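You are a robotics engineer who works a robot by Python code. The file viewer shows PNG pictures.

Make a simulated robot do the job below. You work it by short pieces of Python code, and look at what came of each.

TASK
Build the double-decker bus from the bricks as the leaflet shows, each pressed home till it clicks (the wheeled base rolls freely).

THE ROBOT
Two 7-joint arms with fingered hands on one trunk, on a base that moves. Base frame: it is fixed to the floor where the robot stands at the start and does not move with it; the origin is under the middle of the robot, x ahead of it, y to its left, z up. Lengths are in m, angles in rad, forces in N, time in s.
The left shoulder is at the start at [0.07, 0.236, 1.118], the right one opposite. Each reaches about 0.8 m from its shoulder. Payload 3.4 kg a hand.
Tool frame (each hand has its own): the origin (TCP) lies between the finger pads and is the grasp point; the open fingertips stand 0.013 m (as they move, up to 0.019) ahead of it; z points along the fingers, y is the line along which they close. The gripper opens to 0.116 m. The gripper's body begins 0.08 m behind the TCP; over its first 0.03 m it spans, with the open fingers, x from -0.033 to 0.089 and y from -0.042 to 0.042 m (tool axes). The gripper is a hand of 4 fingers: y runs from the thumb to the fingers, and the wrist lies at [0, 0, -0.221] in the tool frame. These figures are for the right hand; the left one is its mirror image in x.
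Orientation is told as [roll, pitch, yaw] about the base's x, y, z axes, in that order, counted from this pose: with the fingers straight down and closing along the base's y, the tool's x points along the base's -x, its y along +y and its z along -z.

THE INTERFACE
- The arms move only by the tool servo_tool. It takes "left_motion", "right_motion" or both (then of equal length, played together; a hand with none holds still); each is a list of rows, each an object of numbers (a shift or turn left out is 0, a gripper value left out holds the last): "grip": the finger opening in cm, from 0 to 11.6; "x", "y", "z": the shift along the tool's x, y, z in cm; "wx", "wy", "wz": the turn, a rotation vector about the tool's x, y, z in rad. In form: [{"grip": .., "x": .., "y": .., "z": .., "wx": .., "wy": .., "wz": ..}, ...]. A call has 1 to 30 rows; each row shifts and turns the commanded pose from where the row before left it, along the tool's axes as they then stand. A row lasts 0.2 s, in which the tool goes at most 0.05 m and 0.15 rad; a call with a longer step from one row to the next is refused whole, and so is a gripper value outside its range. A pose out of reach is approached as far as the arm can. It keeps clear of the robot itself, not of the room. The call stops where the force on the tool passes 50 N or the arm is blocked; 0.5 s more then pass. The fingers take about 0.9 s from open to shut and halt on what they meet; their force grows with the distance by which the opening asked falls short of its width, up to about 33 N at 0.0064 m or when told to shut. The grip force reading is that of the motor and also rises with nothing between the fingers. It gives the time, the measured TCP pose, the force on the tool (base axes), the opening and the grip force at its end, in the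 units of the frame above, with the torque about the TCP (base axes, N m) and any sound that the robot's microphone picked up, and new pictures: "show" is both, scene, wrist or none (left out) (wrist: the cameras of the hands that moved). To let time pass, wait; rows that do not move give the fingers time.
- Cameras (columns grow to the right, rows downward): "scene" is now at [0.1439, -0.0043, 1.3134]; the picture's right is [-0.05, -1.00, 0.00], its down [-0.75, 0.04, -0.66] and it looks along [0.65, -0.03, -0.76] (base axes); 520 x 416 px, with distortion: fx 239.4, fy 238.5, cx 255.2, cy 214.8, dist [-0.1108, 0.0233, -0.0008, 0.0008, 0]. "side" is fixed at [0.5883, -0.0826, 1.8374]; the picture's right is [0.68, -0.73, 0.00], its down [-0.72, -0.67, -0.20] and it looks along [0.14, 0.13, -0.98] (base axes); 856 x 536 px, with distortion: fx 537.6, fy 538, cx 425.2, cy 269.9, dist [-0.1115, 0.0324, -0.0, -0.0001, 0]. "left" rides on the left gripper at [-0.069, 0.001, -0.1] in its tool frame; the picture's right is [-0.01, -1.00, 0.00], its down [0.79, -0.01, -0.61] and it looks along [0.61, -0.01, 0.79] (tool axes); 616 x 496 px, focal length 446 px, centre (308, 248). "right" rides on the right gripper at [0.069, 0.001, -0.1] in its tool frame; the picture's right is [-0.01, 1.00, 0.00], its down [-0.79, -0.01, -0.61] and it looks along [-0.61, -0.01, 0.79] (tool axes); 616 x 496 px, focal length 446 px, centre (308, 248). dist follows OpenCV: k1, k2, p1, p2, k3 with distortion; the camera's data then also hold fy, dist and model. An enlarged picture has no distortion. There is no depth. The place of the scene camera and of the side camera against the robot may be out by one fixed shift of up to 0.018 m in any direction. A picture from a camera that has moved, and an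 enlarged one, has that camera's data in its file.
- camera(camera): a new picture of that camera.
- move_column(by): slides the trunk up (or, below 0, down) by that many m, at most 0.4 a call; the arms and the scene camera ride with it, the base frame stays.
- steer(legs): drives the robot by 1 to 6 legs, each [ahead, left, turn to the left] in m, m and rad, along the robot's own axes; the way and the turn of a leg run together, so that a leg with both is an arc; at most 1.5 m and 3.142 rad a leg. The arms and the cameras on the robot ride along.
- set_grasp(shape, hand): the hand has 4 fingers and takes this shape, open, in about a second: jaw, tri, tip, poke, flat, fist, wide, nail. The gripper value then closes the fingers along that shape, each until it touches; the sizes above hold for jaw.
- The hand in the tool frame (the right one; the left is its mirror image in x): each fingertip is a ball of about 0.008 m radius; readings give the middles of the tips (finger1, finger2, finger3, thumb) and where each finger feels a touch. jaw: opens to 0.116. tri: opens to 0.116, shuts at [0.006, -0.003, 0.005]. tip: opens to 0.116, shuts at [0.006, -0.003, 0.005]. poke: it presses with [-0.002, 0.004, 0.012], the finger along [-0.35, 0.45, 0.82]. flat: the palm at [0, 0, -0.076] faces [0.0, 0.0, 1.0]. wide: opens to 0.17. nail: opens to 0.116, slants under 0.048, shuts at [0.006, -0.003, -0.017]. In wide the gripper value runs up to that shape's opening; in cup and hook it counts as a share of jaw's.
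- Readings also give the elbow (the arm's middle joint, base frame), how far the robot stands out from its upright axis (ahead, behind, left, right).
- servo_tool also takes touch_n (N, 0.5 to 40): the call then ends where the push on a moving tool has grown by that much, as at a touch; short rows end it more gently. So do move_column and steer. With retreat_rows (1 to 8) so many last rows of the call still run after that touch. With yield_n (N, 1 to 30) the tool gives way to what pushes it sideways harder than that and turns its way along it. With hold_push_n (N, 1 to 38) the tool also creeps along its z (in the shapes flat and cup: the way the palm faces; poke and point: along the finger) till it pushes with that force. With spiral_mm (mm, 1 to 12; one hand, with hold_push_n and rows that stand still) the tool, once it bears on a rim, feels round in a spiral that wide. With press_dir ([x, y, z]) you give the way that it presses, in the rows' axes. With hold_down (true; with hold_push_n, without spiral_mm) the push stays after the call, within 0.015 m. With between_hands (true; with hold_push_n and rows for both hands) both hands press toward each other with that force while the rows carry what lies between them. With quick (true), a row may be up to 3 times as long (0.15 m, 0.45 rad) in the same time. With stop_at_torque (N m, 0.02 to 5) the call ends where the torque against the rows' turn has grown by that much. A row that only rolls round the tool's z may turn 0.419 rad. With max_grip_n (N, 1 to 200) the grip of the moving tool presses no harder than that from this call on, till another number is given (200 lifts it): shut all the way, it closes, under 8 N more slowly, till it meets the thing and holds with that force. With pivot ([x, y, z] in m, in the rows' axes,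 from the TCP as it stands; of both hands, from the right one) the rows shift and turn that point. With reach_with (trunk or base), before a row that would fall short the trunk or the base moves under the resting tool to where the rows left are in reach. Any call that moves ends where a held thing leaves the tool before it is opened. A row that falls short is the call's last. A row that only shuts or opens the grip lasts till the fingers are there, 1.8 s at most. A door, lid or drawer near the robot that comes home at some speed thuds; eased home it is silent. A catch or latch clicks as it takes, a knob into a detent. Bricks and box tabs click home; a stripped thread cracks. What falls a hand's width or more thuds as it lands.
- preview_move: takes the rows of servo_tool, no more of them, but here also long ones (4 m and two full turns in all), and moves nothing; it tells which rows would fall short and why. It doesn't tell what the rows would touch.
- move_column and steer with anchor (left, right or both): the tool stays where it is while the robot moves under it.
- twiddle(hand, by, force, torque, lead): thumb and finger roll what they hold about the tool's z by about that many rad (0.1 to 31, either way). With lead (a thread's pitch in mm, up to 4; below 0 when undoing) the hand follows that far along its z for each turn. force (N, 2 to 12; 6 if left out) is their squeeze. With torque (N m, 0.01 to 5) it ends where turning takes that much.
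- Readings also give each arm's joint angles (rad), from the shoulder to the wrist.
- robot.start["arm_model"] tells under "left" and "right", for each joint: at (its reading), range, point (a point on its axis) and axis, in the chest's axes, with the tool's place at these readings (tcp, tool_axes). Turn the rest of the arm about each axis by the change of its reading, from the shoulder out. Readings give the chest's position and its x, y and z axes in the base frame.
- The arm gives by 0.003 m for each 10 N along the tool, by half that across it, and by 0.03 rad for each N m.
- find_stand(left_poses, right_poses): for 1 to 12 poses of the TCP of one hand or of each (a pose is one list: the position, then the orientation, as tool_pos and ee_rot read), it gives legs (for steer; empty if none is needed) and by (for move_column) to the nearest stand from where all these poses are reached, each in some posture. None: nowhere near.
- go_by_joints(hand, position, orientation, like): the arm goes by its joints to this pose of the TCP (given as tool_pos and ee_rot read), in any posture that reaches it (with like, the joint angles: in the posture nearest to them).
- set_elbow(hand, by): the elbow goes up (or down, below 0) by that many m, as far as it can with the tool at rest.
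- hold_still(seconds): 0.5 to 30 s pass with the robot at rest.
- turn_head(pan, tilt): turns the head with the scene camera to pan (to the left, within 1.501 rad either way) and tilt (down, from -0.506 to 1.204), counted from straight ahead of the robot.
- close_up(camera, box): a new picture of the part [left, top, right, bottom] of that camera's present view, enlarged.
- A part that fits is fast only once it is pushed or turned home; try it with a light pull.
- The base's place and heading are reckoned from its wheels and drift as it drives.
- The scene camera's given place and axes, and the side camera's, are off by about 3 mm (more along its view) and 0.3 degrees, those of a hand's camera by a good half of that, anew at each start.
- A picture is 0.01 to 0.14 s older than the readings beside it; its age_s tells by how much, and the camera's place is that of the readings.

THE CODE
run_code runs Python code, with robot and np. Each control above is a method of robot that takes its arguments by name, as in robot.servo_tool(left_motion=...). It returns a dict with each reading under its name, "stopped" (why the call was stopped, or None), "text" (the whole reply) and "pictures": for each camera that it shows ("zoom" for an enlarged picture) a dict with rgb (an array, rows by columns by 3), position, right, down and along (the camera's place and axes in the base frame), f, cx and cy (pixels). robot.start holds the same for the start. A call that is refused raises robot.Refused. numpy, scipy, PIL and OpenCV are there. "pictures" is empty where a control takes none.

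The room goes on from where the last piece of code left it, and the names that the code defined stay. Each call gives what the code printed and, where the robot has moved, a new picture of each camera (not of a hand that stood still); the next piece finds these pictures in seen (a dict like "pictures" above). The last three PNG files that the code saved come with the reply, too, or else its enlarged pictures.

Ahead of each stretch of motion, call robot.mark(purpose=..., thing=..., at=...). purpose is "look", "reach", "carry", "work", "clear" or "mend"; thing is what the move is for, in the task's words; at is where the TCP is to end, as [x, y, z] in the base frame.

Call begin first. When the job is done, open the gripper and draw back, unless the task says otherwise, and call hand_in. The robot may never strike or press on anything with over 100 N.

Request:
begin()

```text
The code runs in /workdir/runs/start0.
time: 0.0
left_tool_pos: [0.441, 0.1611, 1.03]
left_ee_rot: [-0.001, 0.0, -0.001]
left_ft_force: [-0.9, -0.3, 0.6]
left_moment: [0.01, 0.0, -0.01]
left_gripper_width: 0.1161
left_grasp_force: 0.1
left_shape: jaw
left_fingertips: [[-0.0188, 0.0657, 0.0044], [0.0193, 0.0655, 0.0053], [0.019, -0.0665, 0.0046], [-0.0194, -0.0663, 0.0044]]
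left_joint angles: [1.52, 0.709, -1.091, 1.829, -1.492, 2.011, -0.442]
left_elbow: [0.2944, 0.3972, 1.1205]
right_tool_pos: [0.5157, -0.1985, 1.0487]
right_ee_rot: [-0.001, 0.002, 0.0]
right_ft_force: [-0.3, -0.6, -0.6]
right_moment: [-0.01, 0.05, 0.02]
right_gripper_width: 0.1157
right_grasp_force: 0.1
right_shape: jaw
right_fingertips: [[0.0191, 0.0656, 0.0047], [-0.0192, 0.066, 0.0047], [-0.0193, -0.0665, 0.0043], [0.0188, -0.0656, 0.0043]]
right_joint angles: [1.628, 0.646, -1.166, 1.454, -1.578, 2.012, 2.386]
right_elbow: [0.3029, -0.3816, 1.1441]
trunk travel left (down, up): [-0.625, 0.315]
robot x, y, heading: [-0.0022, -0.0015, -0.002]
stands out: [0.566, 0.263, 0.468, 0.455]
chest position: [0.0027, 0.0, 1.1183]
chest axes: [[1.0, 0.0, -0.0031], [0.0, 1.0, 0.0001], [0.0031, -0.0001, 1.0]]
head pan, tilt: [-0.047, 0.853]
at 0 s; pictures: scene, right, left, side
```

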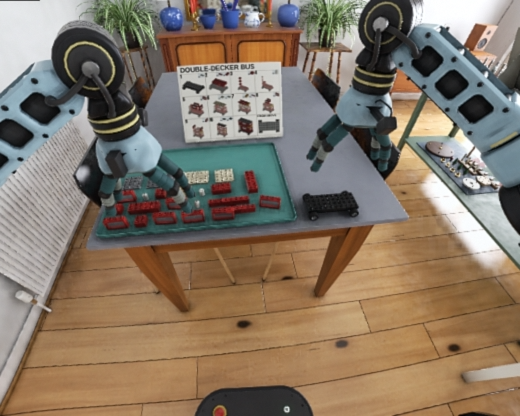

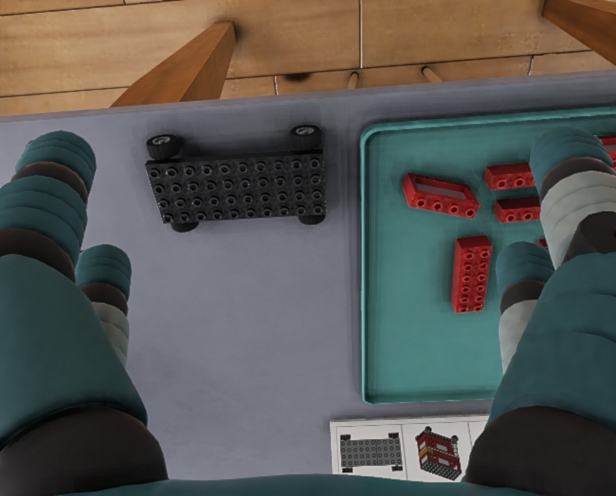

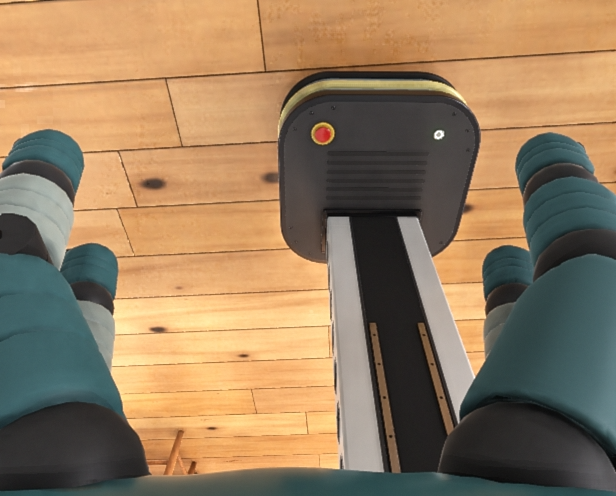

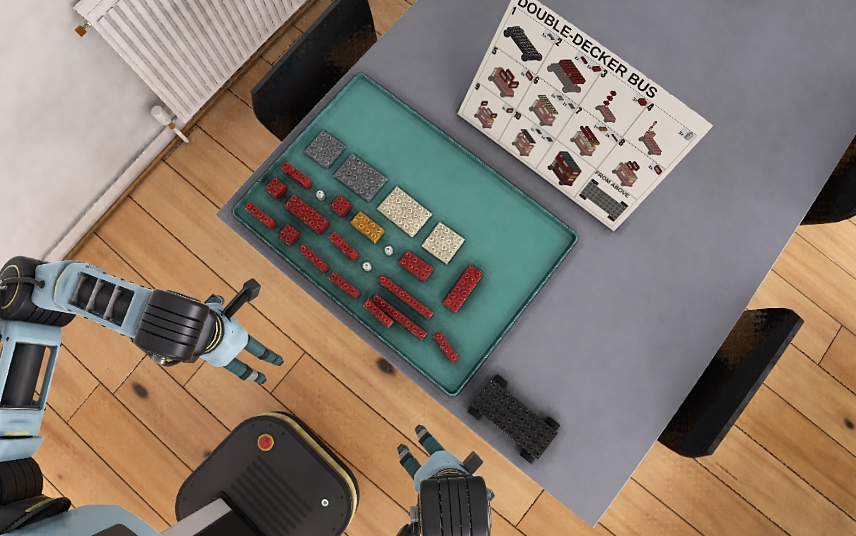

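```python
import os, json
from PIL import Image
print(robot.start.keys())
for k,v in robot.start['pictures'].items():
    print(k, {a:(b if a!='rgb' else b.shape) for a,b in v.items()})
r=robot.close_up(camera='scene', box=[170,55,295,150])
print(r['text'])
z=r['pictures']['zoom']; print({a:(b if a!='rgb' else b.shape) for a,b in z.items()})
Image.fromarray(z['rgb']).save('leaf_scene.png')
r=robot.close_up(camera='side', box=[450,0,720,235])
z=r['pictures']['zoom']; print({a:(b if a!='rgb' else b.shape) for a,b in z.items()})
Image.fromarray(z['rgb']).save('leaf_side.png')
print(os.getcwd())
```

```text
dict_keys(['stopped', 'text', 'time', 'left_tool_pos', 'left_ee_rot', 'left_ft_force', 'left_moment', 'left_gripper_width', 'left_grasp_force', 'left_shape', 'left_fingertips', 'left_joint angles', 'left_elbow', 'right_tool_pos', 'right_ee_rot', 'right_ft_force', 'right_moment', 'right_gripper_width', 'right_grasp_force', 'right_shape', 'right_fingertips', 'right_joint angles', 'right_elbow', 'trunk travel left (down, up)', 'robot x, y, heading', 'stands out', 'chest position', 'chest axes', 'head pan, tilt', 'pictures', 'arm_model'])
scene {'position': array([ 0.1439, -0.0043,  1.3134]), 'right': array([-4.690e-02, -9.989e-01,  1.000e-04]), 'down': array([-0.7544,  0.0354, -0.6554]), 'along': array([ 0.6547, -0.0308, -0.7553]), 'f': 239.4, 'cx': 255.2, 'cy': 214.8, 'fy': 238.5, 'dist': array([-0.1108,  0.0233, -0.0008,  0.0008,  0.    ]), 'model': 'radial', 'age_s': 0.02, 'rgb': (416, 520, 3)}
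right {'position': array([ 0.4468, -0.1992,  1.1508]), 'right': array([ 9.4e-03,  1.0e+00, -6.0e-04]), 'down': array([ 0.7952, -0.0071,  0.6062]), 'along': array([ 0.6062, -0.0061, -0.7953]), 'f': 445.7, 'cx': 308.0, 'cy': 248.0, 'age_s': 0.02, 'rgb': (496, 616, 3)}
left {'position': array([0.5092, 0.1619, 1.1291]), 'right': array([ 1.02e-02, -1.00e+00,  5.00e-04]), 'down': array([-0.794 , -0.0079,  0.6078]), 'along': array([-0.6078, -0.0066, -0.7941]), 'f': 445.7, 'cx': 308.0, 'cy': 248.0, 'age_s': 0.023, 'rgb': (496, 616, 3)}
side {'position': array([ 0.5883, -0.0826,  1.8374]), 'right': array([ 0.6802, -0.733 ,  0.    ]), 'down': array([-0.7189, -0.6672, -0.1952]), 'along': array([ 0.143 ,  0.1328, -0.9808]), 'f': 537.6, 'cx': 425.2, 'cy': 269.9, 'fy': 538.0, 'dist': array([-1.115e-01,  3.240e-02, -0.000e+00, -1.000e-04,  0.000e+00]), 'model': 'radial', 'age_s': 0.073, 'rgb': (536, 856, 3)}
3.92 times; it has an f, cx and cy of its own
{'position': array([ 0.1439, -0.0043,  1.3134]), 'right': array([-4.690e-02, -9.989e-01,  1.000e-04]), 'down': array([-0.7544,  0.0354, -0.6554]), 'along': array([ 0.6547, -0.0308, -0.7553]), 'f': 937.6, 'cx': 356.3, 'cy': 671.5, 'age_s': 0.02, 'rgb': (417, 520, 3)}
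{'position': array([ 0.5883, -0.0826,  1.8374]), 'right': array([ 0.6802, -0.733 ,  0.    ]), 'down': array([-0.7189, -0.6672, -0.1952]), 'along': array([ 0.143 ,  0.1328, -0.9808]), 'f': 1149.1, 'cx': 67.3, 'cy': 611.1, 'age_s': 0.073, 'rgb': (537, 856, 3)}
/workdir/runs/start0
at 0 s; pictures: leaf_scene.png, leaf_side.png
```

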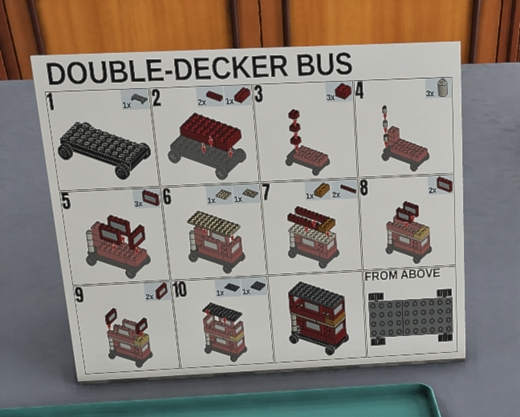

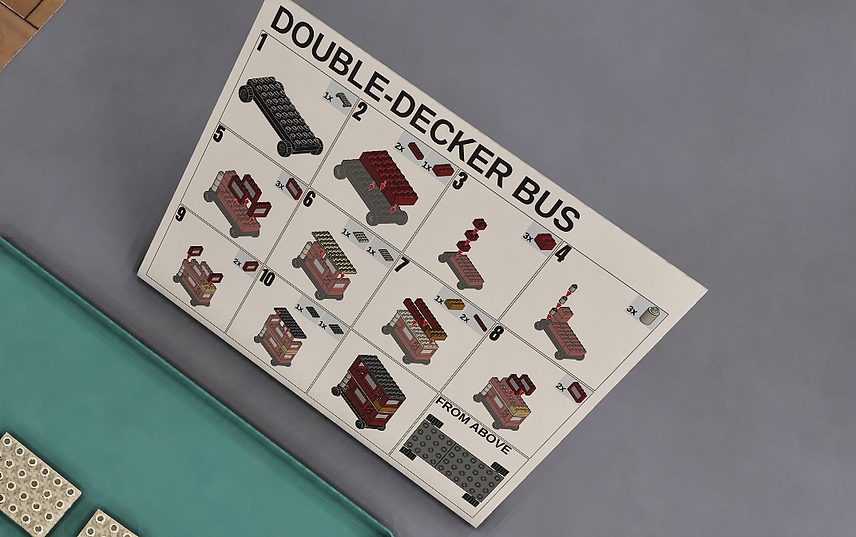

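```python
import cv2
def zoom(cam, box, name=None, scale=1):
    r=robot.close_up(camera=cam, box=[int(b) for b in box])
    z=r['pictures']['zoom']
    if name:
        im=Image.fromarray(z['rgb'])
        if scale!=1: im=im.resize((int(im.width*scale),int(im.height*scale)),Image.LANCZOS)
        im.save(name)
    return z
z1=zoom('scene',[176,68,236,116],'a.png',2)
z2=zoom('scene',[228,68,288,116],'b.png',2)
z3=zoom('scene',[180,96,240,144],'c.png',2)
print(z1['f'],z1['rgb'].shape)
```

```text
1838.1 (417, 520, 3)
at 0 s; pictures: a.png, b.png, c.png
```

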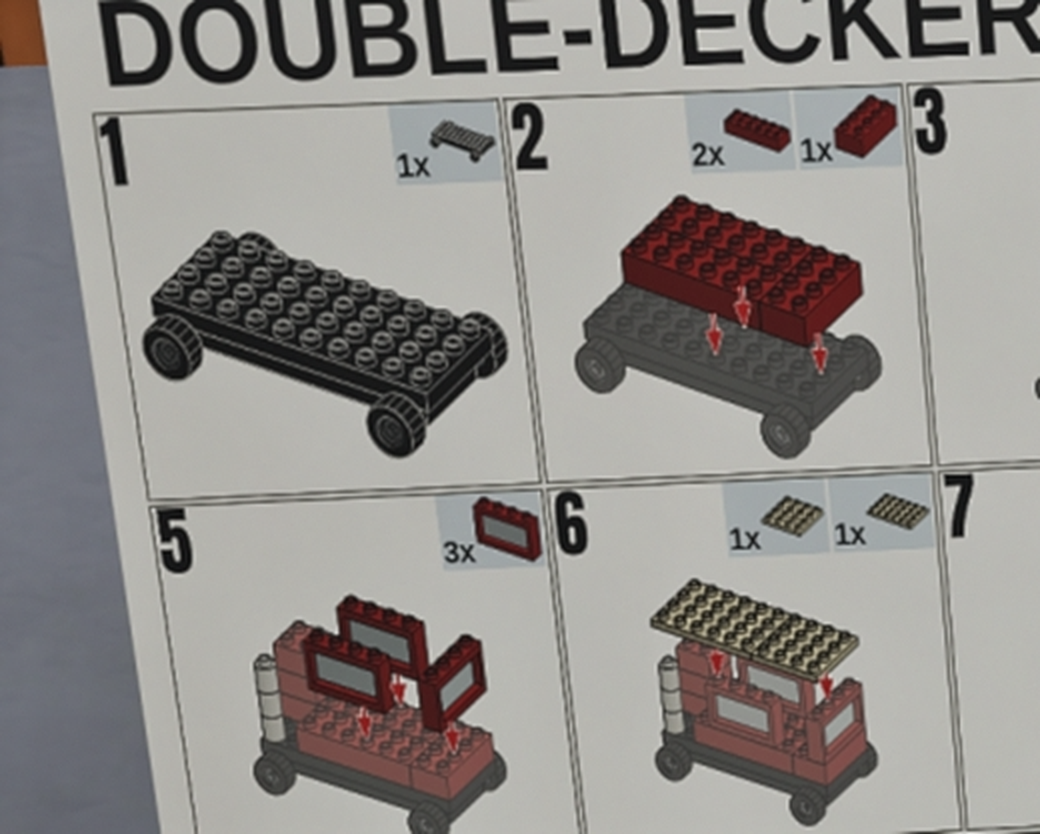

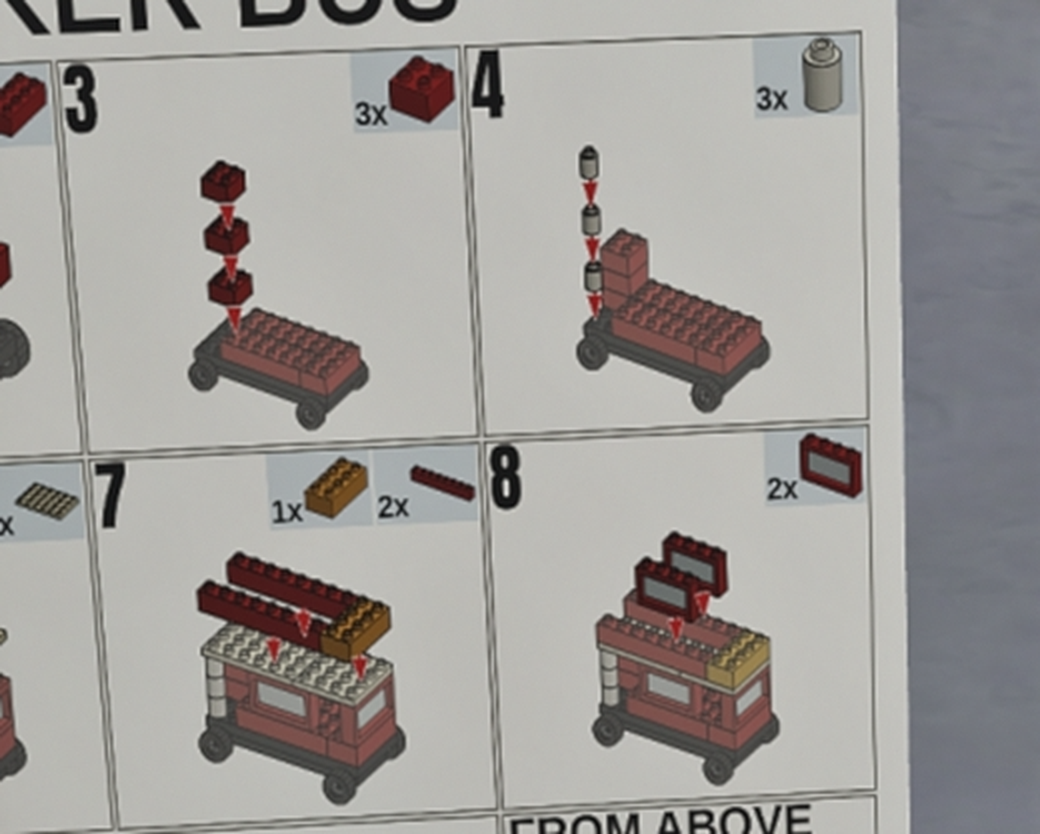

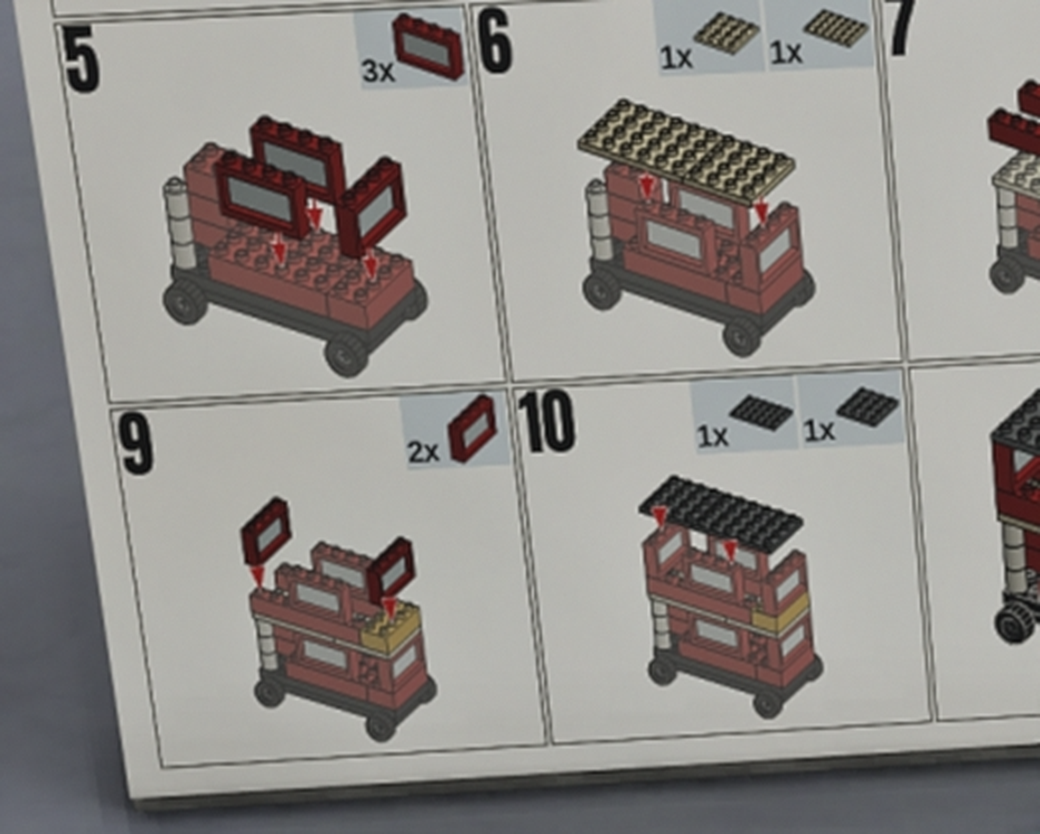

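```python
z1=zoom('scene',[228,96,288,144],'a.png',2)
z2=zoom('side',[225,110,445,330],'b.png',1.6)
z3=zoom('side',[350,240,580,470],'c.png',1.6)
```

```text
at 0 s; pictures: a.png, b.png, c.png
```

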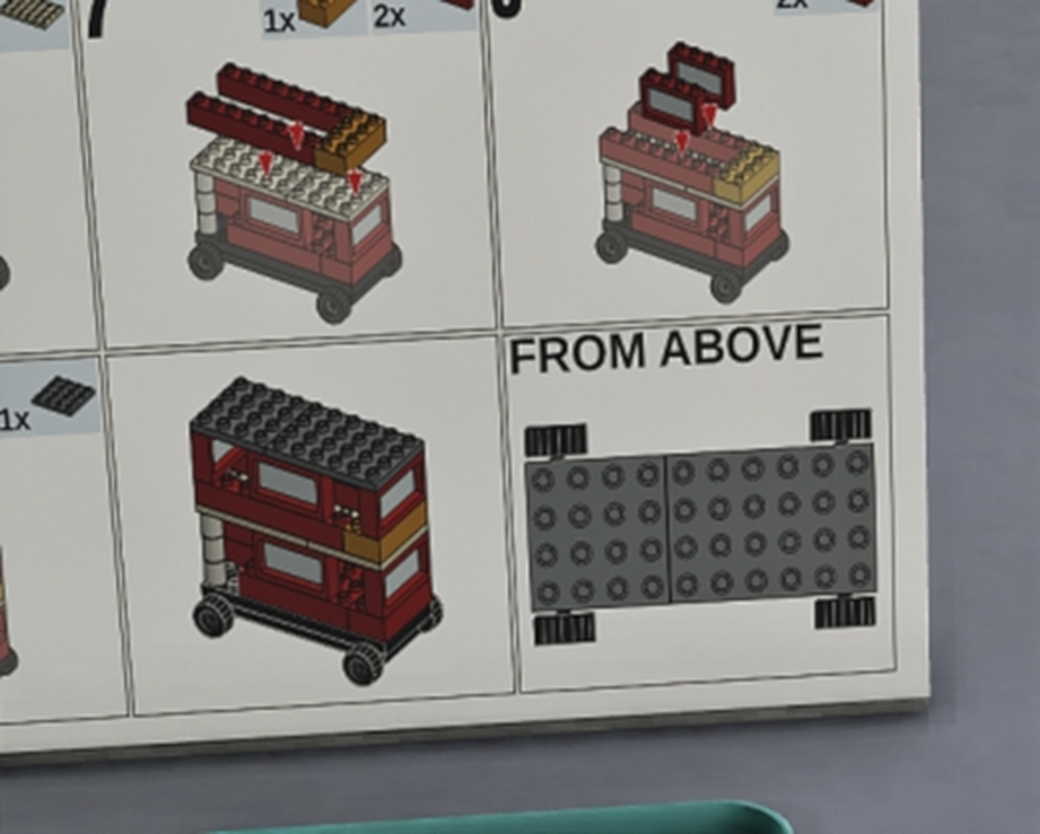

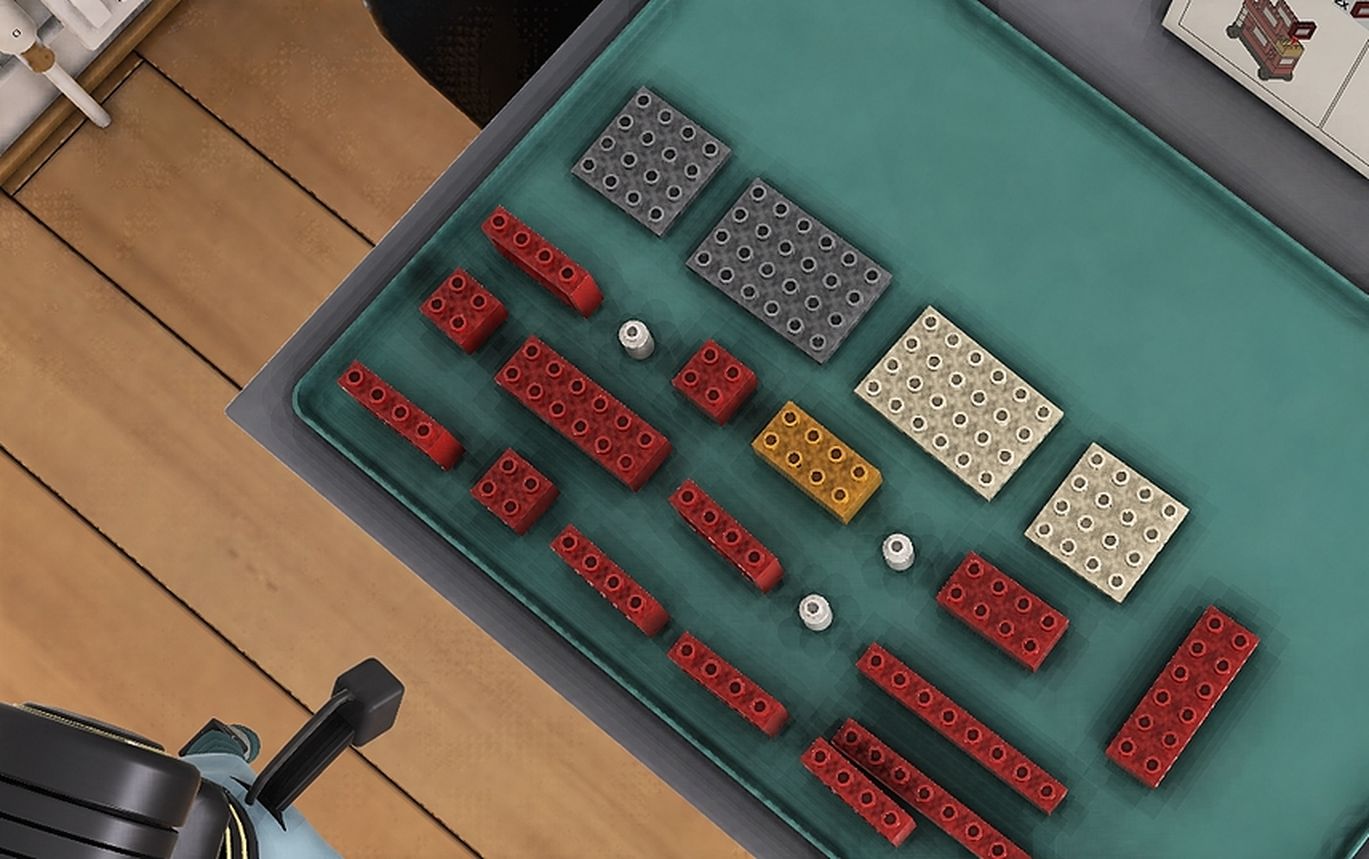

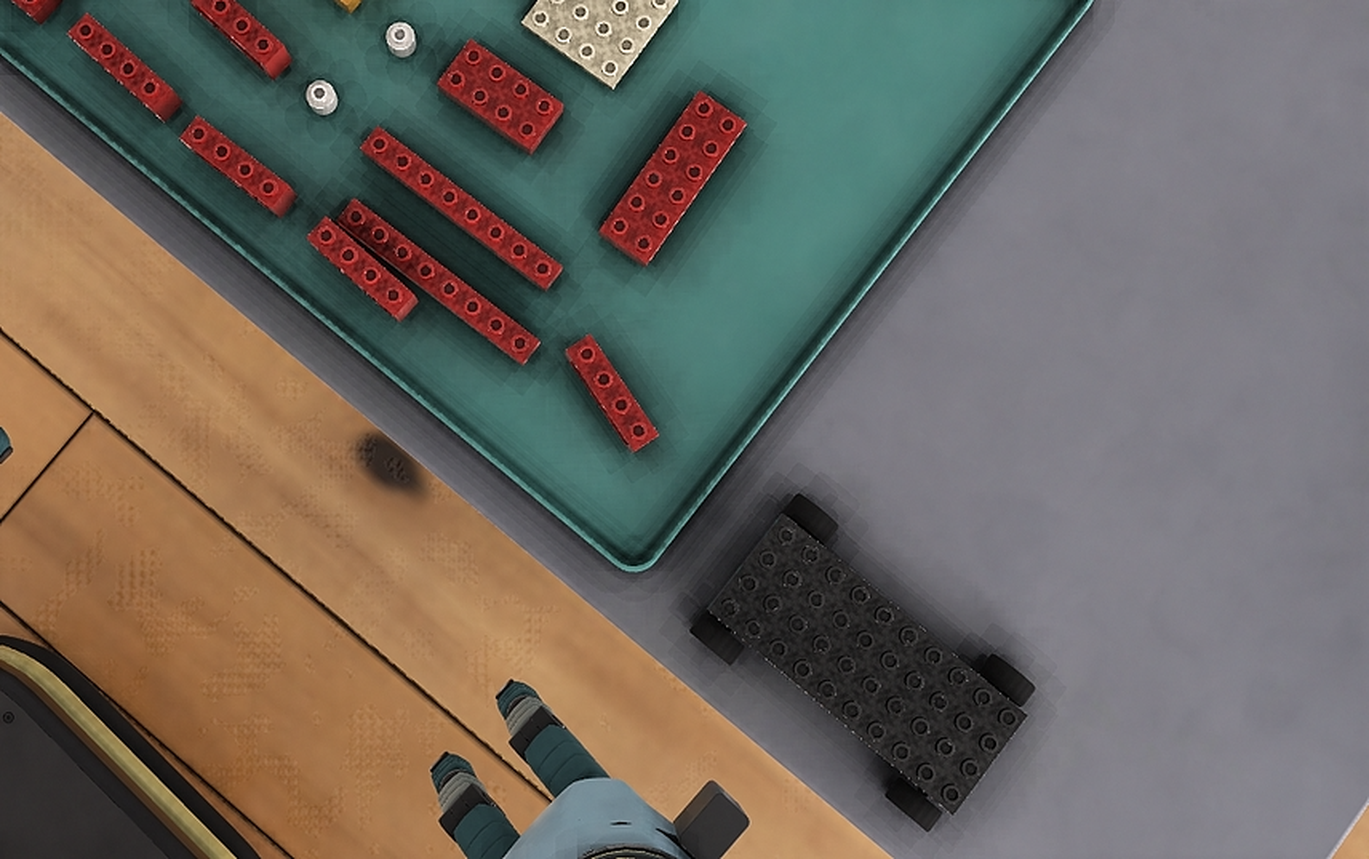

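```python
def zavg(cam, box, n=4):
    zs=[robot.close_up(camera=cam, box=[int(b) for b in box])['pictures']['zoom'] for _ in range(n)]
    z=dict(zs[0]); z['rgb']=np.mean([q['rgb'].astype(float) for q in zs],0).round().astype(np.uint8)
    return z
def save(a,name,scale=1,gamma=None):
    if isinstance(a,dict): a=a['rgb']
    if gamma: a=(255*(a/255.)**gamma).astype(np.uint8)
    im=Image.fromarray(a)
    if scale!=1: im=im.resize((int(im.width*scale),int(im.height*scale)),Image.LANCZOS)
    im.save(name)
p3=zavg('scene',[232,72,256,94]); save(p3,'a.png',2,0.7)
p4=zavg('scene',[256,72,280,94]); save(p4,'b.png',2,0.7)
p5=zavg('scene',[184,97,208,118]); save(p5,'c.png',2,0.7)
print(p3['f'])
```

```text
3229.5
at 0 s; pictures: a.png, b.png, c.png
```

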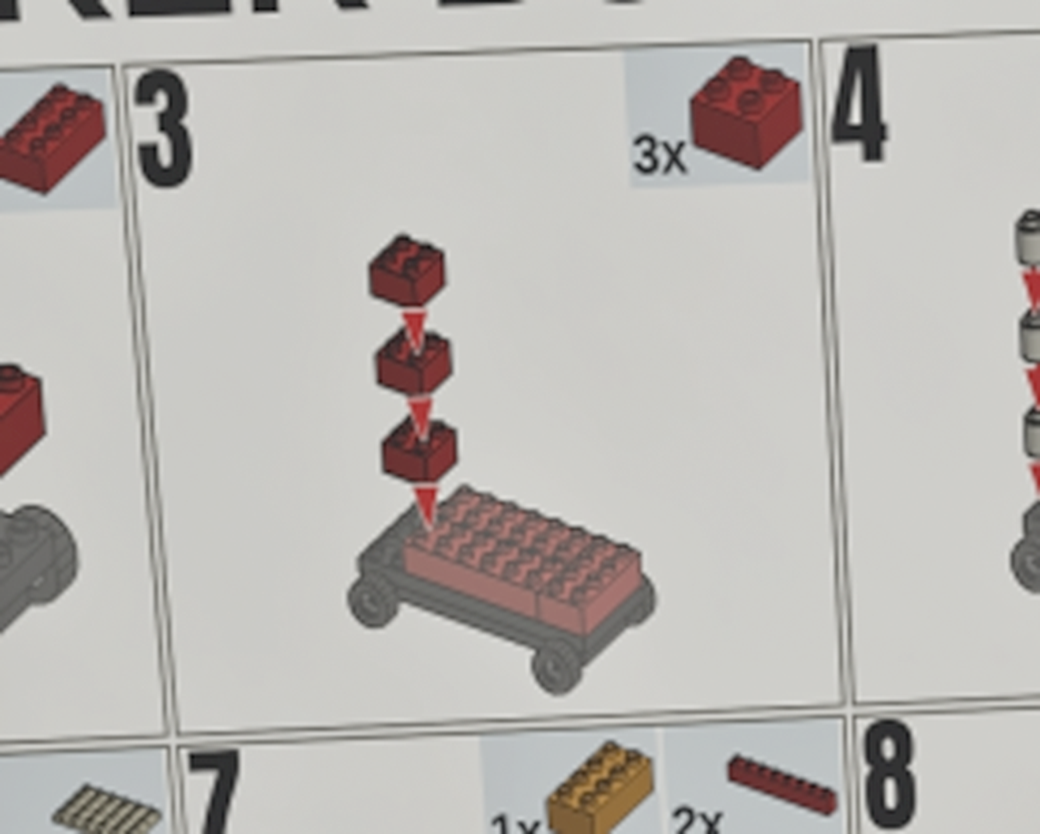

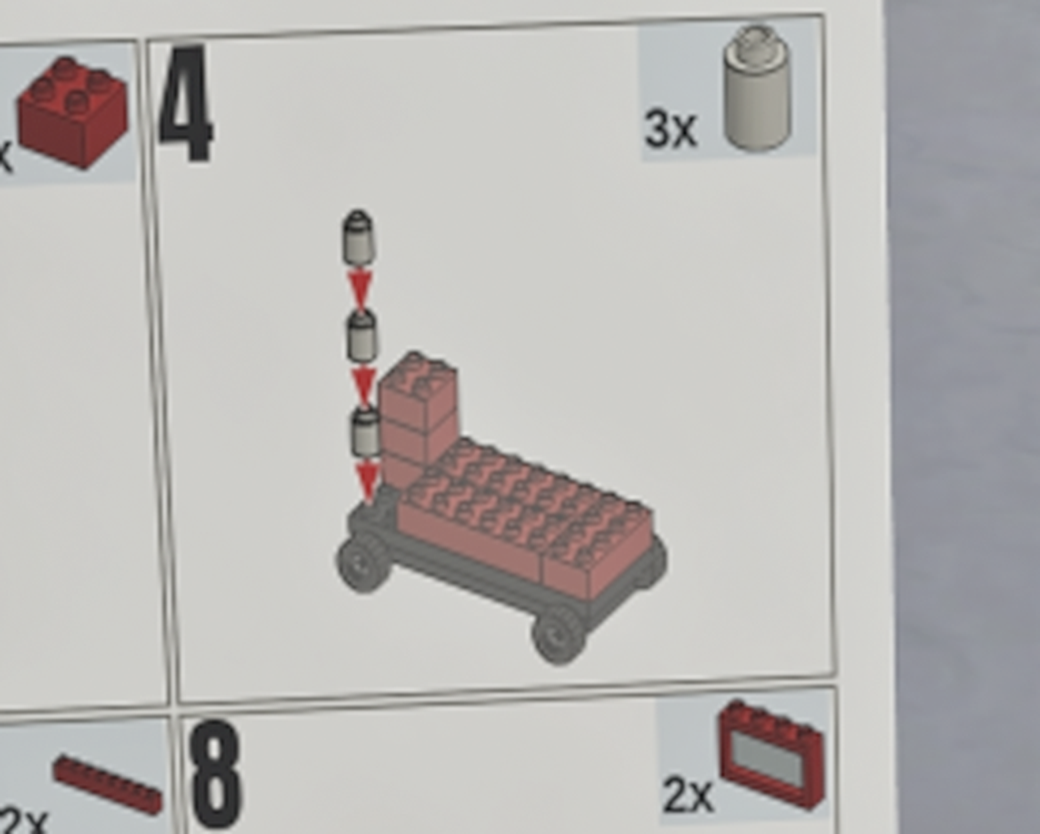

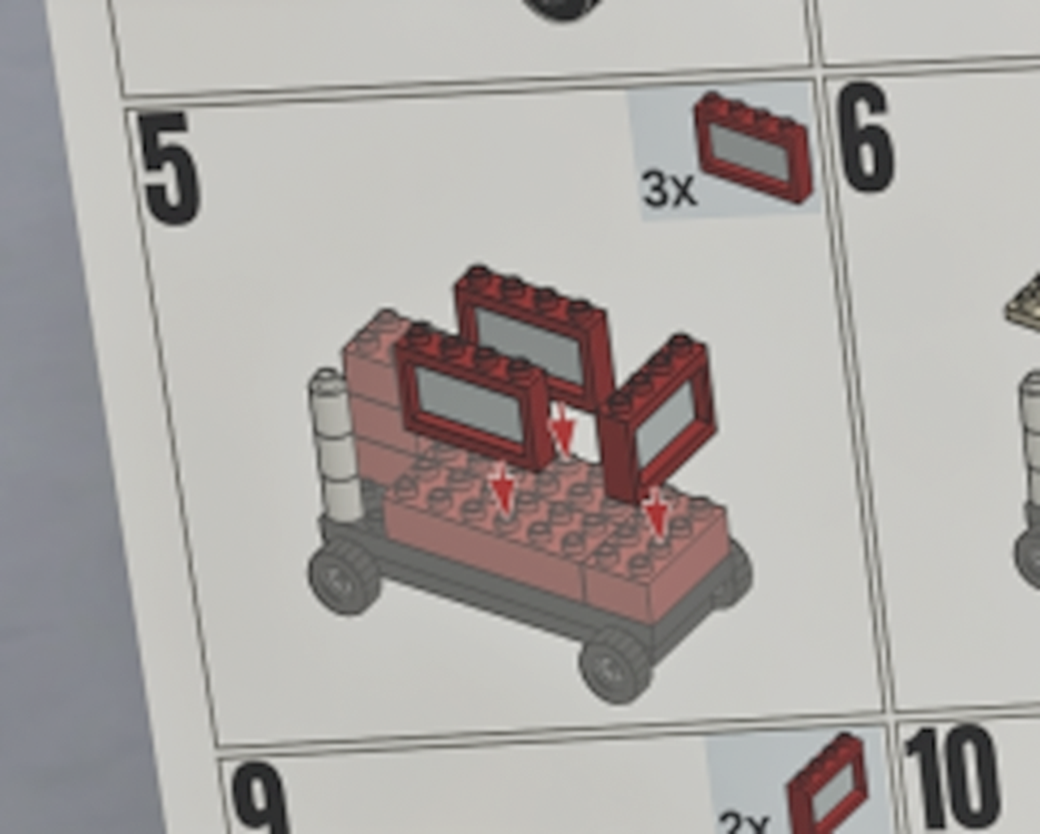

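```python
p6=zavg('scene',[210,97,234,118]); save(p6,'a.png',2,0.7)
p7=zavg('scene',[233,95,257,116]); save(p7,'b.png',2,0.7)
p8=zavg('scene',[257,95,281,116]); save(p8,'c.png',2,0.7)
```

```text
at 0 s; pictures: a.png, b.png, c.png
```

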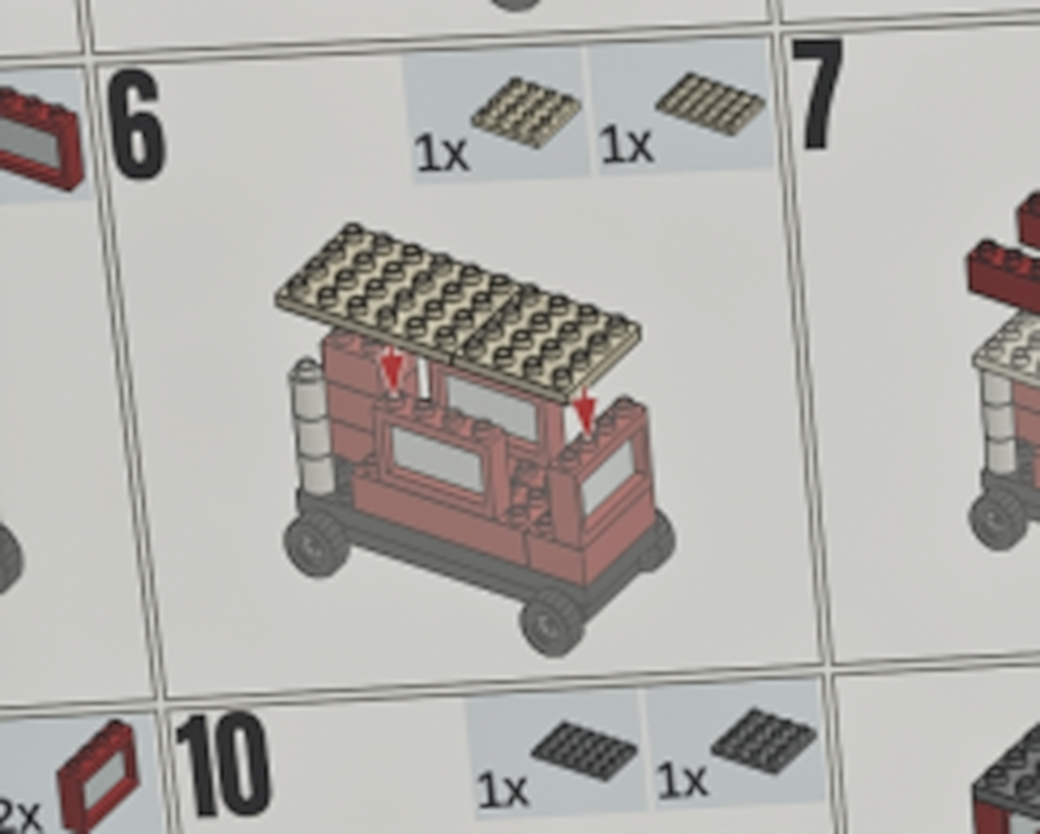

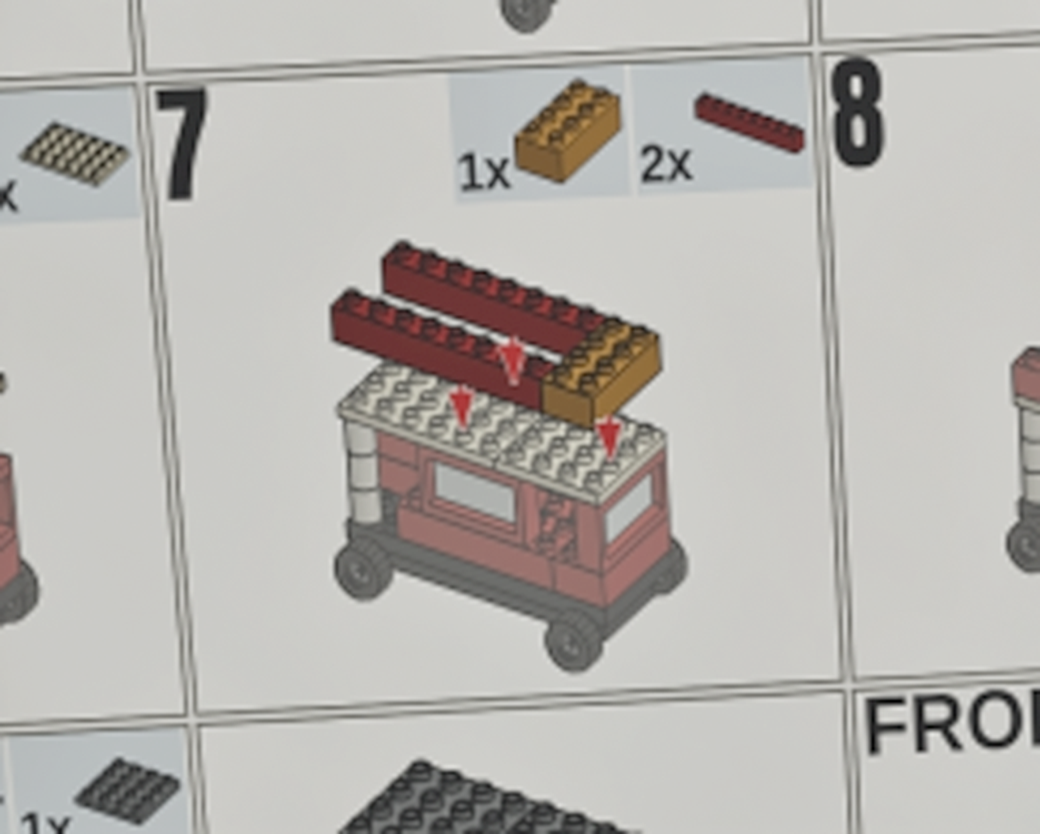

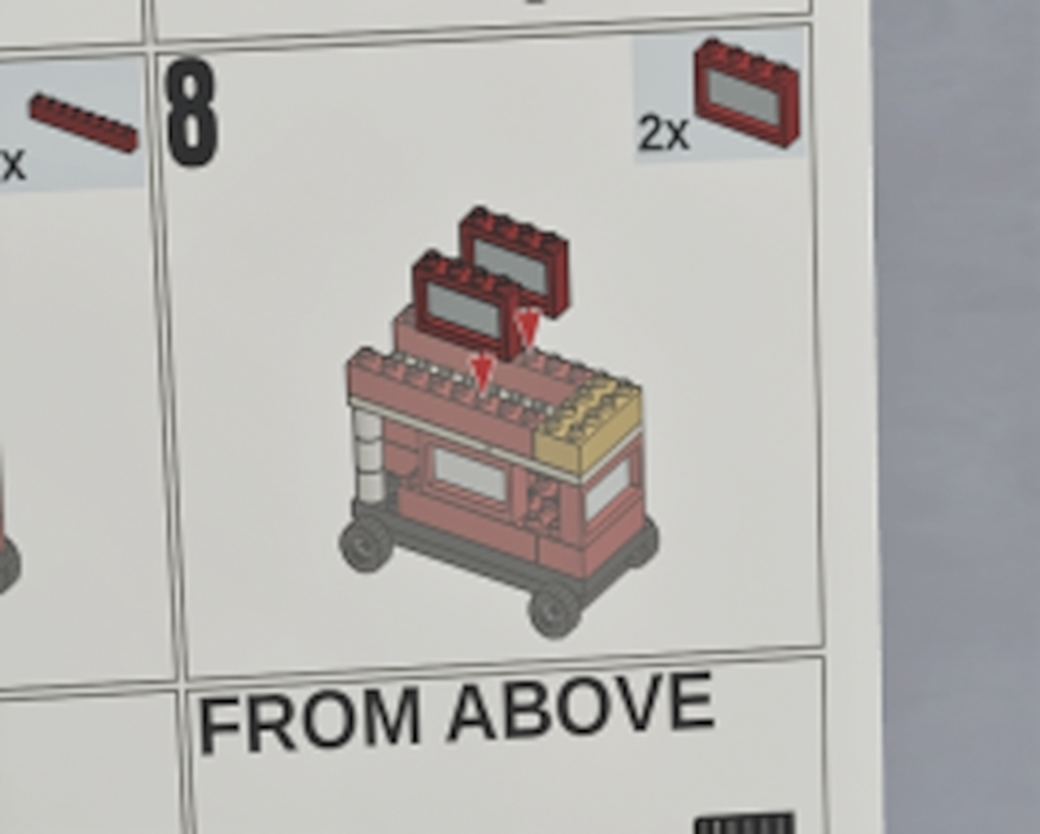

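```python
p9=zavg('scene',[187,119,211,140]); save(p9,'a.png',2,0.7)
p10=zavg('scene',[211,118,235,139]); save(p10,'b.png',2,0.7)
p11=zavg('scene',[234,117,258,138]); save(p11,'c.png',2,0.6)
```

```text
at 0 s; pictures: a.png, b.png, c.png
```

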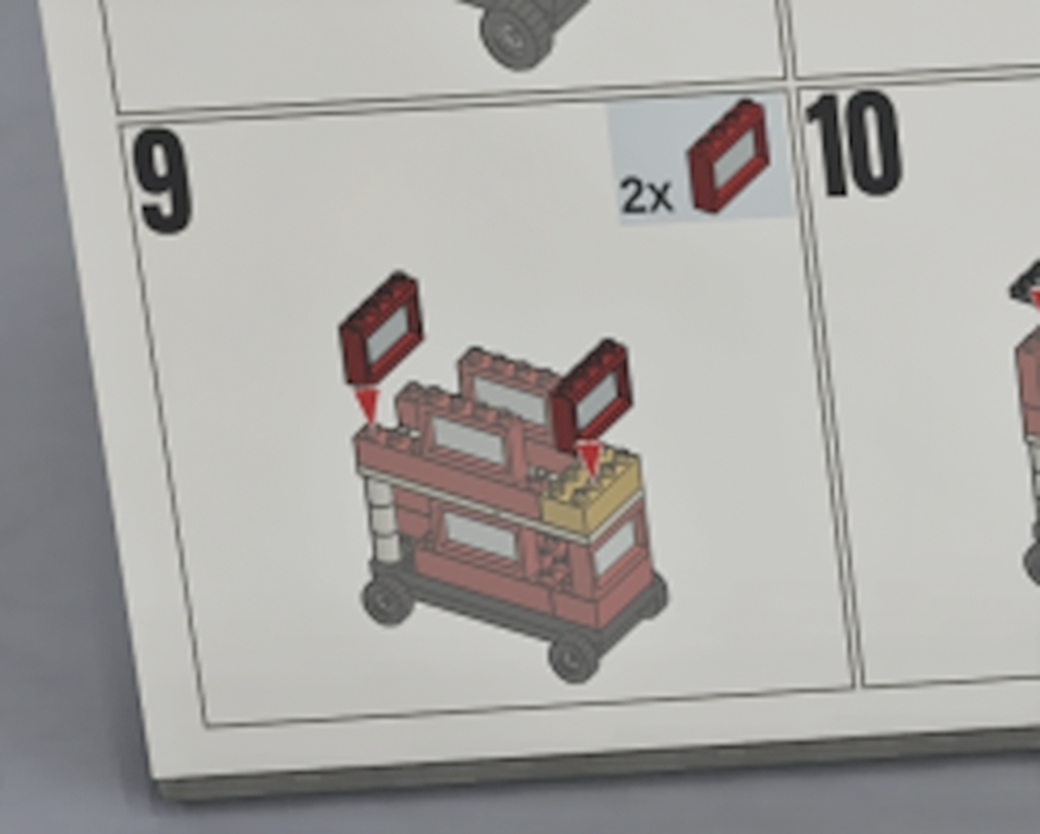

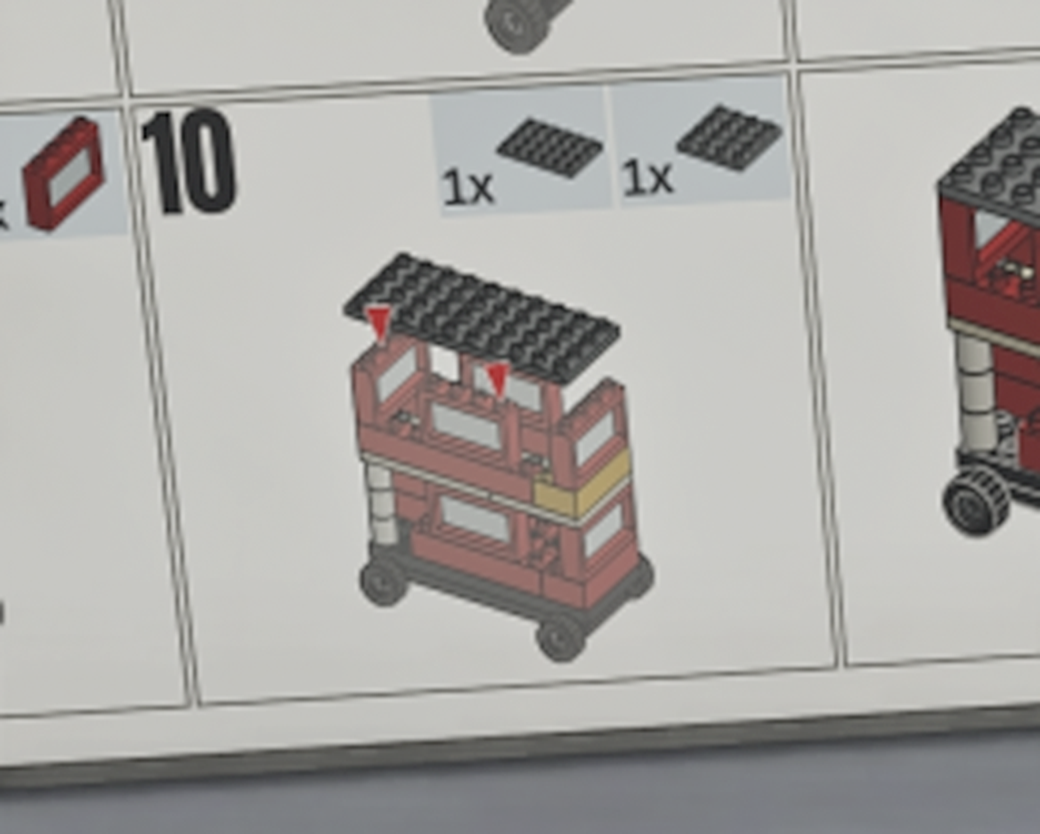

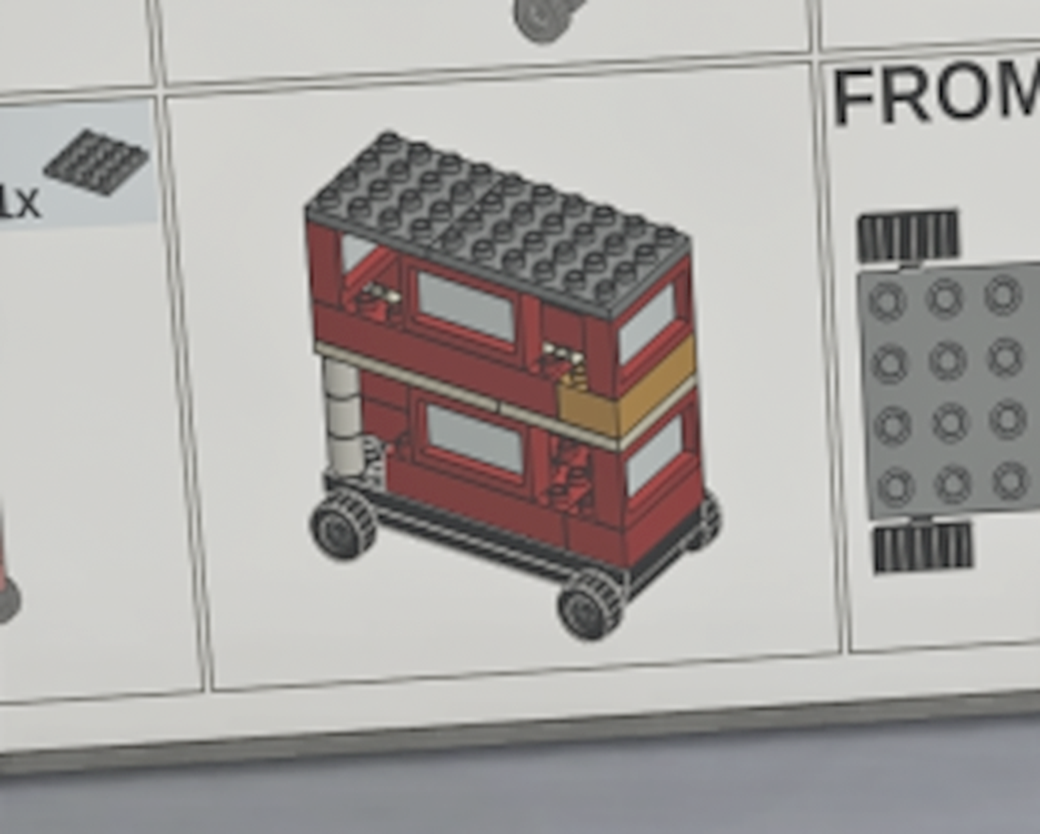

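```python
def ray(c,u,v):
    fy=c.get('fy',c['f'])
    if 'dist' in c and c['dist'] is not None and np.any(c['dist']):
        K=np.array([[c['f'],0,c['cx']],[0,fy,c['cy']],[0,0,1.]])
        x,y=cv2.undistortPoints(np.array([[[u,v]]],float),K,np.array(c['dist'],float))[0,0]
    else: x,y=(u-c['cx'])/c['f'],(v-c['cy'])/fy
    d=np.array(c['along'])+x*np.array(c['right'])+y*np.array(c['down'])
    return np.array(c['position'],float),d/np.linalg.norm(d)
def onz(c,u,v,z):
    o,d=ray(c,u,v); return o+d*(z-o[2])/d[2]
def proj(c,P):
    P=np.atleast_2d(P)-c['position']
    zz=P@c['along']; x=P@c['right']/zz; y=P@c['down']/zz
    if 'dist' in c and c['dist'] is not None and np.any(c['dist']):
        k1,k2,p1,p2,k3=c['dist']; r2=x*x+y*y; s=1+k1*r2+k2*r2**2+k3*r2**3
        x,y=x*s+2*p1*x*y+p2*(r2+2*x*x), y*s+p1*(r2+2*y*y)+2*p2*x*y
    return np.stack([c['f']*x+c['cx'],c.get('fy',c['f'])*y+c['cy']],-1)
def tri(obs):
    A=np.zeros((3,3));b=np.zeros(3);rs=[]
    for c,u,v in obs:
        o,d=ray(c,u,v);M=np.eye(3)-np.outer(d,d);A+=M;b+=M@o;rs.append((o,M))
    p=np.linalg.solve(A,b)
    return p,[round(float(np.linalg.norm(M@(p-o))),4) for o,M in rs]
S=robot.start['pictures']
print(tri([(S['scene'],409,217),(S['side'],595,526)]))
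print(tri([(S['scene'],87,249),(S['side'],217,215)]))
zb_r=zavg('right',[130,110,345,245]); save(zb_r,'a.png',2,0.6)
zb_s=zavg('side',[455,365,575,470]); save(zb_s,'b.png',1.5,0.5)
zb_c=zavg('scene',[292,180,372,230]); save(zb_c,'c.png',2,0.5)
```

```text
(array([ 0.59939695, -0.52326726,  0.74975967]), [0.0, 0.0])
(array([0.53043703, 0.47978998, 0.73786736]), [0.0003, 0.0003])
at 0 s; pictures: a.png, b.png, c.png
```

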